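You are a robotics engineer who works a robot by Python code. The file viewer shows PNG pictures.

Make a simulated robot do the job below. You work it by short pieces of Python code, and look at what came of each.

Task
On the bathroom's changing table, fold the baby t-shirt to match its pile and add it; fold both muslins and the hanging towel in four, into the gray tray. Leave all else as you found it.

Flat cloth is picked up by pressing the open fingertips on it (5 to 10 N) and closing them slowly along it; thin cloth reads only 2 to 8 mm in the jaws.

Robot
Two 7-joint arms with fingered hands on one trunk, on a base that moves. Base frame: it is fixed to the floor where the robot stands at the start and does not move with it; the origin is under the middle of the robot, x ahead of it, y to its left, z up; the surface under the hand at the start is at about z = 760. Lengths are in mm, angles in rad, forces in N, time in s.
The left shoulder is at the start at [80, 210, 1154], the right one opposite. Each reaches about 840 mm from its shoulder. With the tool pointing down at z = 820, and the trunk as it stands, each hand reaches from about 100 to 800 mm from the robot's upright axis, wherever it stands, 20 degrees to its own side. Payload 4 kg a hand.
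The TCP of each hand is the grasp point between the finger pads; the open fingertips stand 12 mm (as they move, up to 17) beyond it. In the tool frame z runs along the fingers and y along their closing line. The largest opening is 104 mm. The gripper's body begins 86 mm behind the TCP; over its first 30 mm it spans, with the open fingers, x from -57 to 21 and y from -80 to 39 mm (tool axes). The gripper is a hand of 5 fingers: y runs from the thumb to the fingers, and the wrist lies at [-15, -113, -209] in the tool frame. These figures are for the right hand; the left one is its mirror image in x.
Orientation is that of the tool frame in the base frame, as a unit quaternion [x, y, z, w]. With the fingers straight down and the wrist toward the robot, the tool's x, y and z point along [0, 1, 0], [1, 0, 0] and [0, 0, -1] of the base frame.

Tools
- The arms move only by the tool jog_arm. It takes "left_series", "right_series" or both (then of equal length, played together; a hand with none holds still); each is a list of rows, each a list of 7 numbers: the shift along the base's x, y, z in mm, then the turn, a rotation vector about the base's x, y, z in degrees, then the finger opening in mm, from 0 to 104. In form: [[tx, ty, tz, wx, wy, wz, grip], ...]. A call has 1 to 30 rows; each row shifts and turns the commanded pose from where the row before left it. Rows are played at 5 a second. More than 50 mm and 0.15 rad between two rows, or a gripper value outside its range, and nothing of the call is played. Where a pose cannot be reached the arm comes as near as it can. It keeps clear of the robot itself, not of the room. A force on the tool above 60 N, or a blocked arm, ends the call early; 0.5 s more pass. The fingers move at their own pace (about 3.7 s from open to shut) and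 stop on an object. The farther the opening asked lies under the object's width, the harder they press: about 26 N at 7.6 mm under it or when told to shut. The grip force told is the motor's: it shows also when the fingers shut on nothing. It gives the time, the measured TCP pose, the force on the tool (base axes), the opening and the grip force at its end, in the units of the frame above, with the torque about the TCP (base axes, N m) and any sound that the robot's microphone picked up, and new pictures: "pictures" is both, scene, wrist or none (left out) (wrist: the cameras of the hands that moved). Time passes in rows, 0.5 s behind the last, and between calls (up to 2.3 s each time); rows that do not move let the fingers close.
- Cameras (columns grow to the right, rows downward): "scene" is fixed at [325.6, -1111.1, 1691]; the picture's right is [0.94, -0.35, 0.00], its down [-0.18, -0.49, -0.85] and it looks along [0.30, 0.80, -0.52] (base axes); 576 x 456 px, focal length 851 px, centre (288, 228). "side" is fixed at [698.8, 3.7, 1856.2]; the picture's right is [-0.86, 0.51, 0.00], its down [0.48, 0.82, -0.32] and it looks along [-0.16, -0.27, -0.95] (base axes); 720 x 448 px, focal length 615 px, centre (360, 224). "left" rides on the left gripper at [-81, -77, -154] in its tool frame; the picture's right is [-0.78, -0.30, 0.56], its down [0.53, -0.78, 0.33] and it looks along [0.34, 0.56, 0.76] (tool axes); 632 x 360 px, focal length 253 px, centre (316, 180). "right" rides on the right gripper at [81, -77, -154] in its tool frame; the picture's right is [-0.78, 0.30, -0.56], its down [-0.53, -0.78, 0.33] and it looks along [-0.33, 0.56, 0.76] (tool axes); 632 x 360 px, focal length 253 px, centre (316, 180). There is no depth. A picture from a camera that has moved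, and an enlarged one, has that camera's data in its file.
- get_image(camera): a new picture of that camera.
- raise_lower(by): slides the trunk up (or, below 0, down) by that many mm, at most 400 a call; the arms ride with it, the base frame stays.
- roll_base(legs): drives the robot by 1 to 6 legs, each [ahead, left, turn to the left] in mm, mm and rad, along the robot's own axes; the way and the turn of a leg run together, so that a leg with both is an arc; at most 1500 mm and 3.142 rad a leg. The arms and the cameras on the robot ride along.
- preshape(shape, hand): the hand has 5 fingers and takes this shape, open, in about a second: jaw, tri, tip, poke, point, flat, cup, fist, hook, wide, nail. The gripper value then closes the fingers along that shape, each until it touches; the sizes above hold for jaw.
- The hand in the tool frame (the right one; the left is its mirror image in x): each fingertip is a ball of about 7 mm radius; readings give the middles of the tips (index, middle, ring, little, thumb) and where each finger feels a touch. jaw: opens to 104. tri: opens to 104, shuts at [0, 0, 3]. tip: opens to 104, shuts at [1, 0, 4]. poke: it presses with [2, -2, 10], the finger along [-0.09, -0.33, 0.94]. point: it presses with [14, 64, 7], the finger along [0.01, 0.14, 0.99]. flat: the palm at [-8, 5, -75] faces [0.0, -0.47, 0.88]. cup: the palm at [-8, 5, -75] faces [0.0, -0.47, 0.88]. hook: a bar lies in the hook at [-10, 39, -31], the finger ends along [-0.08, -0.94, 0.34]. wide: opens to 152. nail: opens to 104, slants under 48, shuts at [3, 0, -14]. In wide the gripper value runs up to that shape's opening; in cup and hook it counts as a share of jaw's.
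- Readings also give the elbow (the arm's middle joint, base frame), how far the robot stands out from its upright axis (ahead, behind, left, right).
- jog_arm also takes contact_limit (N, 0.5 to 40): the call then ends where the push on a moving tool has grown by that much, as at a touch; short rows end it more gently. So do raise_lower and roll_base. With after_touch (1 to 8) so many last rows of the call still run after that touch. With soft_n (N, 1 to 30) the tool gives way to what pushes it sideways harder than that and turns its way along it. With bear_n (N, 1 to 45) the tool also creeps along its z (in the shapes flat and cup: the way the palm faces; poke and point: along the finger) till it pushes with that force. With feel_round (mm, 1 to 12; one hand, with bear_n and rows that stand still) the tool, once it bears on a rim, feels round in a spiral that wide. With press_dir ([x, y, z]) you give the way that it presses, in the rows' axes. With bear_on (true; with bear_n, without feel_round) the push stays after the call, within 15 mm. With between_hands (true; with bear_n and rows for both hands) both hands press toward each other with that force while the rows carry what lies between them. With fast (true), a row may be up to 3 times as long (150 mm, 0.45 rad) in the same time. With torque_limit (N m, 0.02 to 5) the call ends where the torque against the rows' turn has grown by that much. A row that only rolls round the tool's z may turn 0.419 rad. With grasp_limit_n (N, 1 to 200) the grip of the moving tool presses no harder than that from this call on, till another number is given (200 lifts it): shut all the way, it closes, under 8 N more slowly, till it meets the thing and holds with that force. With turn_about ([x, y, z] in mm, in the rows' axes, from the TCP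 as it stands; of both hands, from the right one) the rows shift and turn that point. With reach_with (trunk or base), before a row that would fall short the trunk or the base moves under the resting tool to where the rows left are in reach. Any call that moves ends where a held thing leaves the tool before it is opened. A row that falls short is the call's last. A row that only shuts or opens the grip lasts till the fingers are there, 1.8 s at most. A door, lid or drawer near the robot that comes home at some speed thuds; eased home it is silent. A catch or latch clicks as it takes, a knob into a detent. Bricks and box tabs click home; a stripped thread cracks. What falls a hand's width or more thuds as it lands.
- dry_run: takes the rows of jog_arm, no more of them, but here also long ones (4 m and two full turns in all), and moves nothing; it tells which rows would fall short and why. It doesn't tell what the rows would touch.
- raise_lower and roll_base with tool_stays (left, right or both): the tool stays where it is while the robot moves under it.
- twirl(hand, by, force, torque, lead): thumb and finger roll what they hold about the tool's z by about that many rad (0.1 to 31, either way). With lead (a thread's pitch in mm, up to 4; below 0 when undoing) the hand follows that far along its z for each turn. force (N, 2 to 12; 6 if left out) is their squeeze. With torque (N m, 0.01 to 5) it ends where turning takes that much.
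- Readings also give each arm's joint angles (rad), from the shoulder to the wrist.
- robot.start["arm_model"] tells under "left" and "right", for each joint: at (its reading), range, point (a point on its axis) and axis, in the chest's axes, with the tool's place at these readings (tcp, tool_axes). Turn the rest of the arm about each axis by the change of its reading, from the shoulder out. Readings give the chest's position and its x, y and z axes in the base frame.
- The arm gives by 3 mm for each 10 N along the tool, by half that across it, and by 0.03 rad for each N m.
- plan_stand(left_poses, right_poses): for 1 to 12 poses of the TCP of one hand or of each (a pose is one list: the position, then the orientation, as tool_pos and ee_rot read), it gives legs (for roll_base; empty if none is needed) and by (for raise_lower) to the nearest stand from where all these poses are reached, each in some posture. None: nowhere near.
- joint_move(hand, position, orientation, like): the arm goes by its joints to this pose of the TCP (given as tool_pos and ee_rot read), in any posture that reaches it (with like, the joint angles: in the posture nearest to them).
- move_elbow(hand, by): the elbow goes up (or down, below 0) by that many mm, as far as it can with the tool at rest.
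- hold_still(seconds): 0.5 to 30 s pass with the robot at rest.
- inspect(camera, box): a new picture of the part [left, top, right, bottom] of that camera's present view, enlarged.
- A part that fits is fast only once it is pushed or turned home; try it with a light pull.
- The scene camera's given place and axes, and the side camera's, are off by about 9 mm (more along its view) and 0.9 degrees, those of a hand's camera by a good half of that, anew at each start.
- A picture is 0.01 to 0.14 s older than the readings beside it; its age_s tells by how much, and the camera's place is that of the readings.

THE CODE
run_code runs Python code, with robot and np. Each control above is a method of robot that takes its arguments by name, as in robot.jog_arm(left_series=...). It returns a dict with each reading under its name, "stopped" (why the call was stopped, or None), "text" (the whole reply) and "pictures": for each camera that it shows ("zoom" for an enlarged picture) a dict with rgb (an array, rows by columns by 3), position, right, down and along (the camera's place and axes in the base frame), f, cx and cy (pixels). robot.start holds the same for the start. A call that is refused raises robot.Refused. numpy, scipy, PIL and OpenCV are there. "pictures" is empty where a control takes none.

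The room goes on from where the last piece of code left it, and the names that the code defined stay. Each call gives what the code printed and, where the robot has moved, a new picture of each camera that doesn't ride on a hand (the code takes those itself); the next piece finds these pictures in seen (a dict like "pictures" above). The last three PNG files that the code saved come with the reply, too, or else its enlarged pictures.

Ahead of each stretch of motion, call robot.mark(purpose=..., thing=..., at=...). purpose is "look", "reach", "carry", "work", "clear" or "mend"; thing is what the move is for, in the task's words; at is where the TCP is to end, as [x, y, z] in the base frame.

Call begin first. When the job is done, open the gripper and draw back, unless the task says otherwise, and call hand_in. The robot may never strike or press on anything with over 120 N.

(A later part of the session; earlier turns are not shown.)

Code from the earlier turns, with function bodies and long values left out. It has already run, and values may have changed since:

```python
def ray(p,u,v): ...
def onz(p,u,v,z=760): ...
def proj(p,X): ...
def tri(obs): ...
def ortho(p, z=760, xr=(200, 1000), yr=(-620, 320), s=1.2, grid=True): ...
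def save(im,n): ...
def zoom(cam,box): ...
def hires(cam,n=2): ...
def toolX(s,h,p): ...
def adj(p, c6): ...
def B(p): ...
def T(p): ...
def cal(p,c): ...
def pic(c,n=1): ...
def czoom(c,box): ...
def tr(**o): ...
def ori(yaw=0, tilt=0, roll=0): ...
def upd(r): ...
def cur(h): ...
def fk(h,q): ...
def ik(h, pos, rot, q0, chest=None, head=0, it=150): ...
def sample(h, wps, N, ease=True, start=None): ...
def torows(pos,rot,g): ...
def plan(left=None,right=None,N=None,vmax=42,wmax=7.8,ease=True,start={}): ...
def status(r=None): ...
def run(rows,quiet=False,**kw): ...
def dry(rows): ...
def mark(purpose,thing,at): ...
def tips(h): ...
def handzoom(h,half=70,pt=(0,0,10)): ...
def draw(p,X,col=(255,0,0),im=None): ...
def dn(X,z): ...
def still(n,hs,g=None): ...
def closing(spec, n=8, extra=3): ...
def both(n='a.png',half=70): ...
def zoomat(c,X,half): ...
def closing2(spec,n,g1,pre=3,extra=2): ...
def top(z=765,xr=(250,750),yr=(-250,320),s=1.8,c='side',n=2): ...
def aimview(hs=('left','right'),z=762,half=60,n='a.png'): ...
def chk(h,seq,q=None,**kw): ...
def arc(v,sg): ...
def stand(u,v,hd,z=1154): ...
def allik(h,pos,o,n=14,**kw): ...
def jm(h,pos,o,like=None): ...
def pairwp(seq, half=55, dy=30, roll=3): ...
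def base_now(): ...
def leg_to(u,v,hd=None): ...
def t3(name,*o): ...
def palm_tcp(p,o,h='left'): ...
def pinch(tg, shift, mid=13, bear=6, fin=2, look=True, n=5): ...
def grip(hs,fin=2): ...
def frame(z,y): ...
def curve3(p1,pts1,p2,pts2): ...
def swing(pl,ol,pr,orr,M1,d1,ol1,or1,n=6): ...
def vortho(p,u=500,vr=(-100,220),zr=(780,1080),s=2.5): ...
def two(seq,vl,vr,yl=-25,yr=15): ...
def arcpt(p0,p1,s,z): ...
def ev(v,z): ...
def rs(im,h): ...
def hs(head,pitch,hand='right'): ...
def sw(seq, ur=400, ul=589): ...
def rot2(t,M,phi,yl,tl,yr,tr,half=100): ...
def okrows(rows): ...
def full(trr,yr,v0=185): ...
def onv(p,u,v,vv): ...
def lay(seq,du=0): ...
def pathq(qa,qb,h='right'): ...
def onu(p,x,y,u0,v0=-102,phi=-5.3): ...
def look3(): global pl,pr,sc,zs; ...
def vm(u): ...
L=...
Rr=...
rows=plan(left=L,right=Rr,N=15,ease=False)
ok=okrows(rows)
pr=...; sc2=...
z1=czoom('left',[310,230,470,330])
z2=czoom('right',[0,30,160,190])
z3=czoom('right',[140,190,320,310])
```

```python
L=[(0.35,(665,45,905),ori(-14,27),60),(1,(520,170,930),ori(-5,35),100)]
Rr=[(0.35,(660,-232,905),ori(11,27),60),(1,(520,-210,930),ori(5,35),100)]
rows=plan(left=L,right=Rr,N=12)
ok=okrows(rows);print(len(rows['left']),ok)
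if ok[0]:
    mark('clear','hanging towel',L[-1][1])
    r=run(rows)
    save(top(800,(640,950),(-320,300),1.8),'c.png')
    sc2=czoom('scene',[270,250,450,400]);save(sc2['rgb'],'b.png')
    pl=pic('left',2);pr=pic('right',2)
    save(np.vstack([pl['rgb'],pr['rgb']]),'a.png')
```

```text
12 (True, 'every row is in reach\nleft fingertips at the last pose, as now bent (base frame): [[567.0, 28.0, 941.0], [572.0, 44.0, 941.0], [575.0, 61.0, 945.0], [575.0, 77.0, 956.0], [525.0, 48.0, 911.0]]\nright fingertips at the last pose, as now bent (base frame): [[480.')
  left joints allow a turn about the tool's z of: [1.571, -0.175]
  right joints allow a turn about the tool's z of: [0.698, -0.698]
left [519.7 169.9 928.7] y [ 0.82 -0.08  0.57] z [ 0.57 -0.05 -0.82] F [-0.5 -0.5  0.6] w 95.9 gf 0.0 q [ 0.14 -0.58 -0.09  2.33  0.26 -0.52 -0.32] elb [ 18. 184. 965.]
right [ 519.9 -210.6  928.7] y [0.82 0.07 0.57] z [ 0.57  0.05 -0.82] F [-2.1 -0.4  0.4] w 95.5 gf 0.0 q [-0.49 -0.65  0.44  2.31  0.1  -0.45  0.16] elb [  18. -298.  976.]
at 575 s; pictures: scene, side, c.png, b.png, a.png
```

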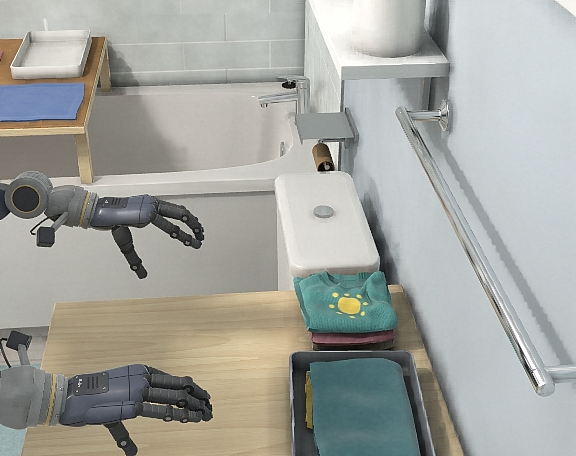

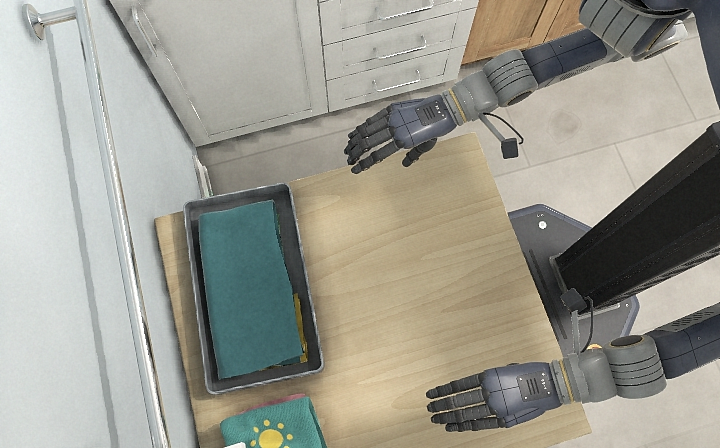

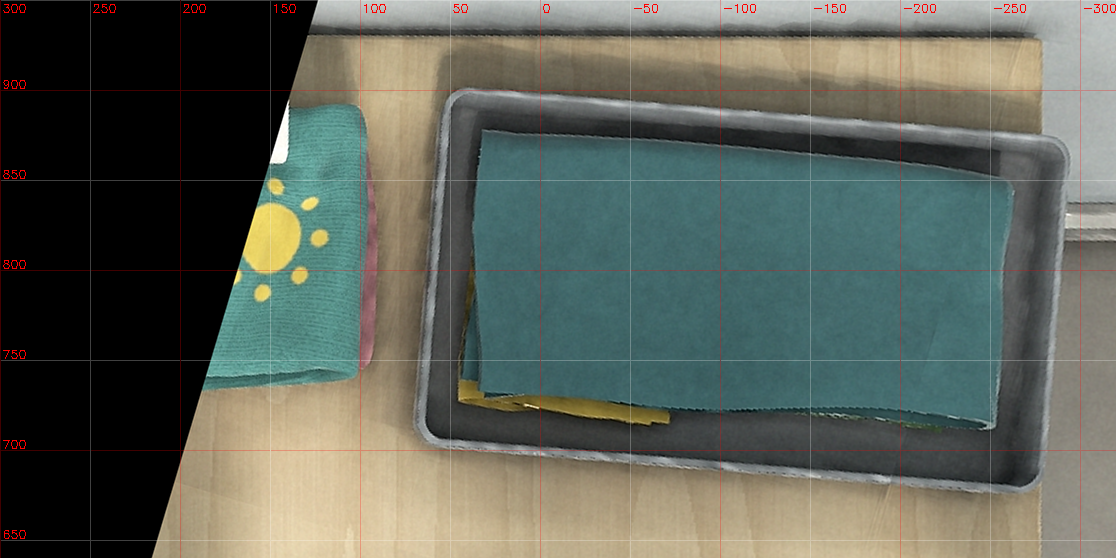

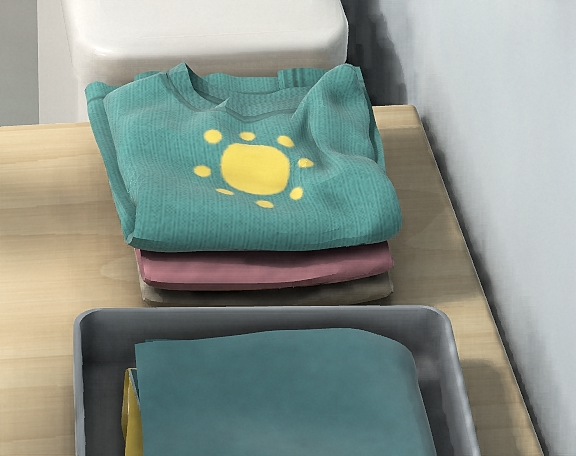

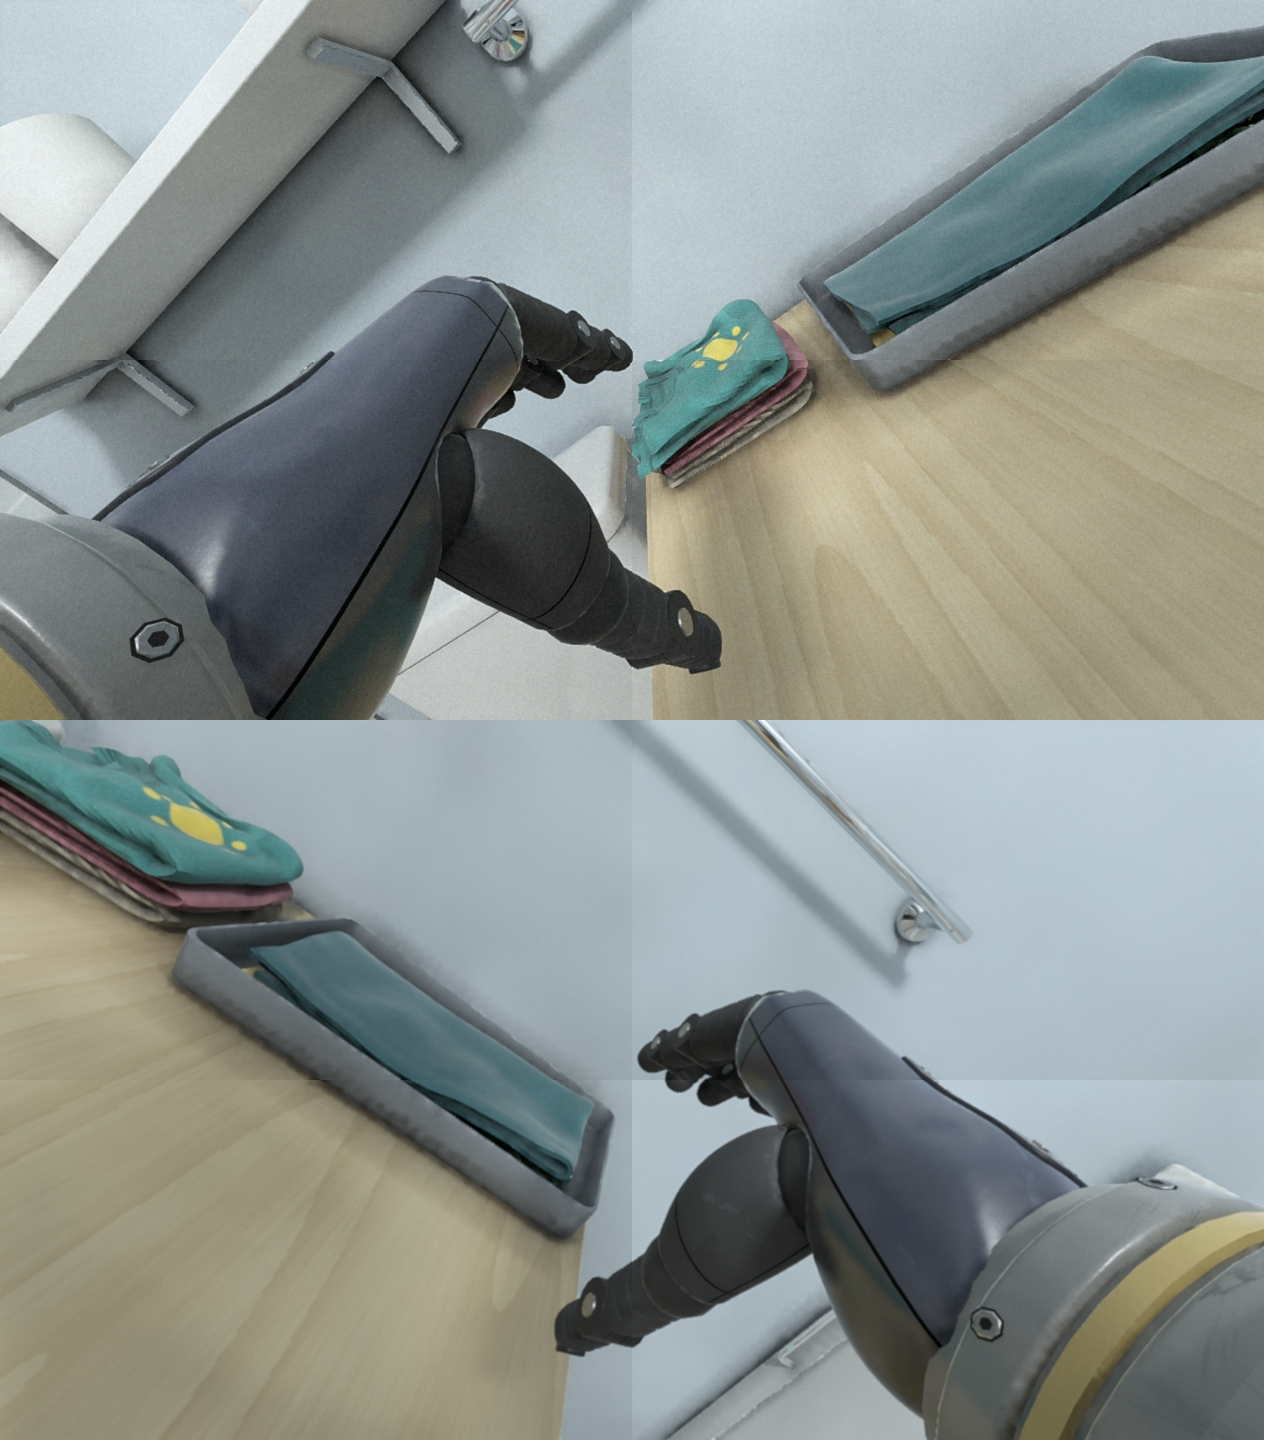

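```python
s0=robot.start['pictures']
print(list(s0))
a=robot.get_image(camera='scene')['pictures']['scene']['rgb'];b=robot.get_image(camera='side')['pictures']['side']['rgb']
save(np.hstack([s0['scene']['rgb'],a]),'a.png')
save(np.vstack([s0['side']['rgb'],b]),'b.png')
z1=czoom('left',[305,140,425,255]);z2=czoom('right',[0,0,170,115])
save(np.vstack([z1['rgb'],z2['rgb']]),'c.png')
```

```text
['scene', 'right', 'left', 'side']
at 575 s; pictures: a.png, b.png, c.png
```

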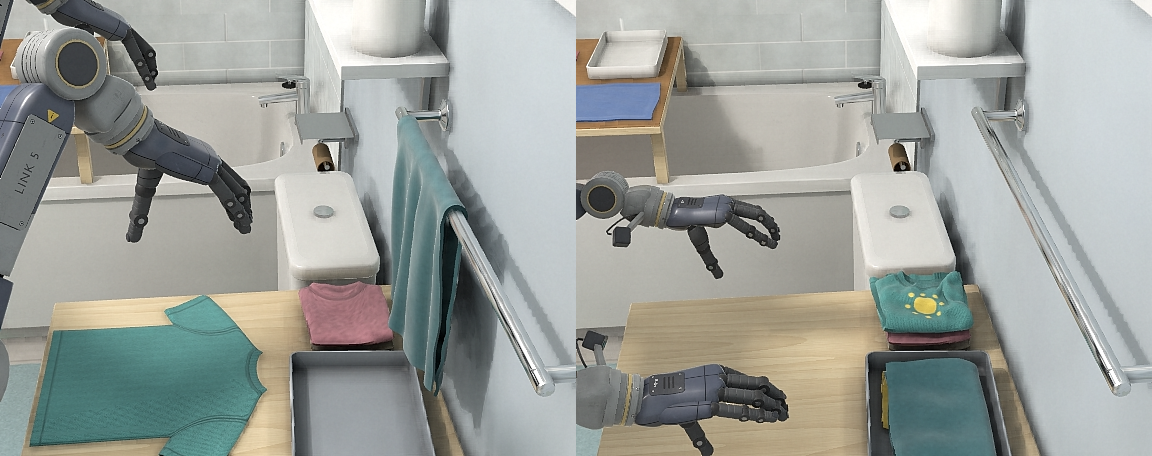

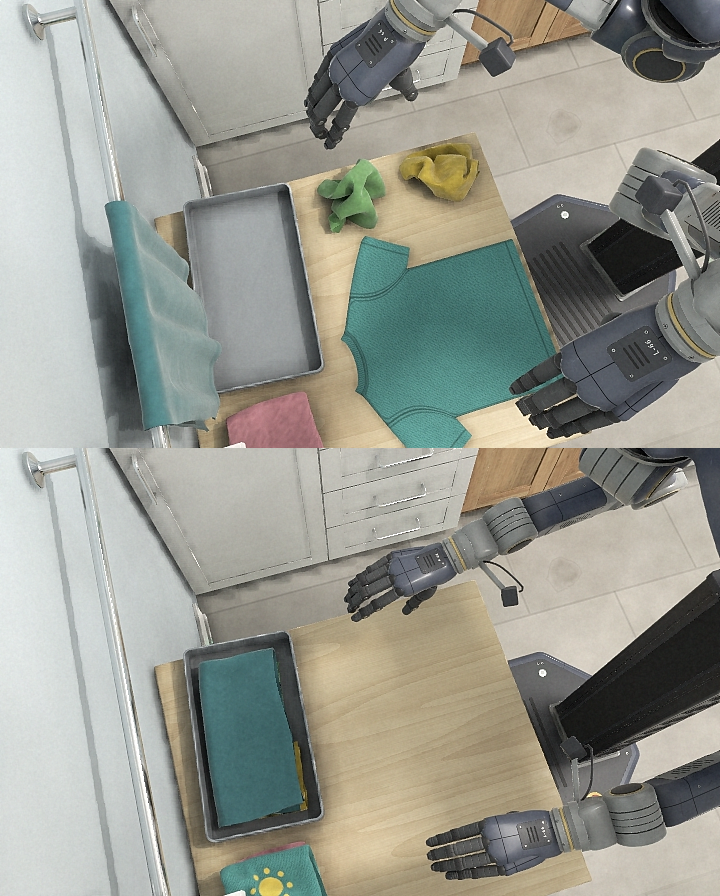

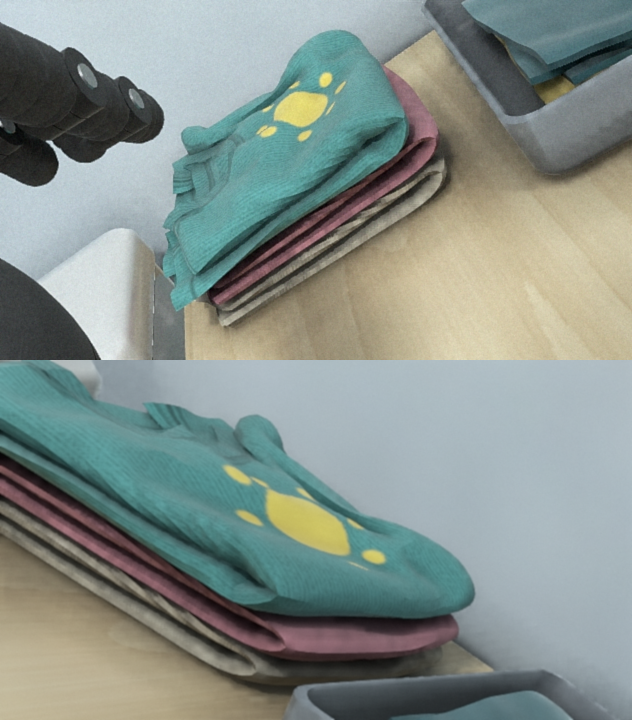

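```python
t3('hem near corner',(z1,177,308),(sc2,87,86))
t3('shoulder near',(z1,188,272),(sc2,105,97))
t3('fold near corner',(z1,407,138),(sc2,131,245))
print('pink near corners',onz(z1,213,303,788).round(0),onz(z1,437,140,788).round(0))
print('pink at start',[onz(dict(s0['scene'],**{}),*q,790).round(0) for q in []])
r=upd(robot.hold_still(seconds=1.0));print(r['text'][-400:])
```

```text
hem near corner [733. 266. 801.] [[np.float64(-1.0), np.float64(-0.0)], [np.float64(-0.0), np.float64(2.0)]]
shoulder near [742. 248. 808.] [[np.float64(4.0), np.float64(2.0)], [np.float64(0.0), np.float64(-4.0)]]
fold near corner [740. 109. 805.] [[np.float64(-0.0), np.float64(-0.0)], [np.float64(-0.0), np.float64(0.0)]]
pink near corners [736. 249. 788.] [750.  97. 788.]
pink at start []
.4, -17.5], [0.0, -58.4, 2.6]]
right_joint angles: [-0.489, -0.649, 0.436, 2.311, 0.105, -0.454, 0.164]
right_elbow: [-53.0, -294.0, 976.0]
trunk travel left (down, up): [-580.0, 260.0]
robot x, y, heading: [115.5, -31.9, -0.248]
stands out: [460.0, 270.0, 280.0, 350.0]
chest position: [113.2, -32.3, 1204.3]
chest axes: [[0.9701, -0.2426, -0.0005], [0.2426, 0.9701, 0.0003], [0.0004, -0.0004, 1.0]]
at 576 s; pictures: scene, side
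```

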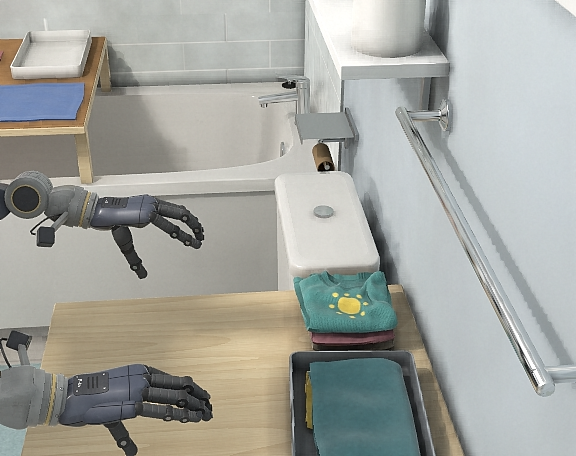

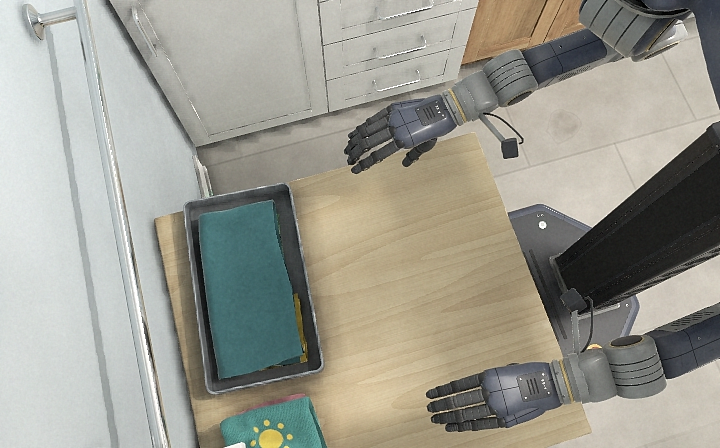

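Request:
hand_in()

```text
Handed in.
```

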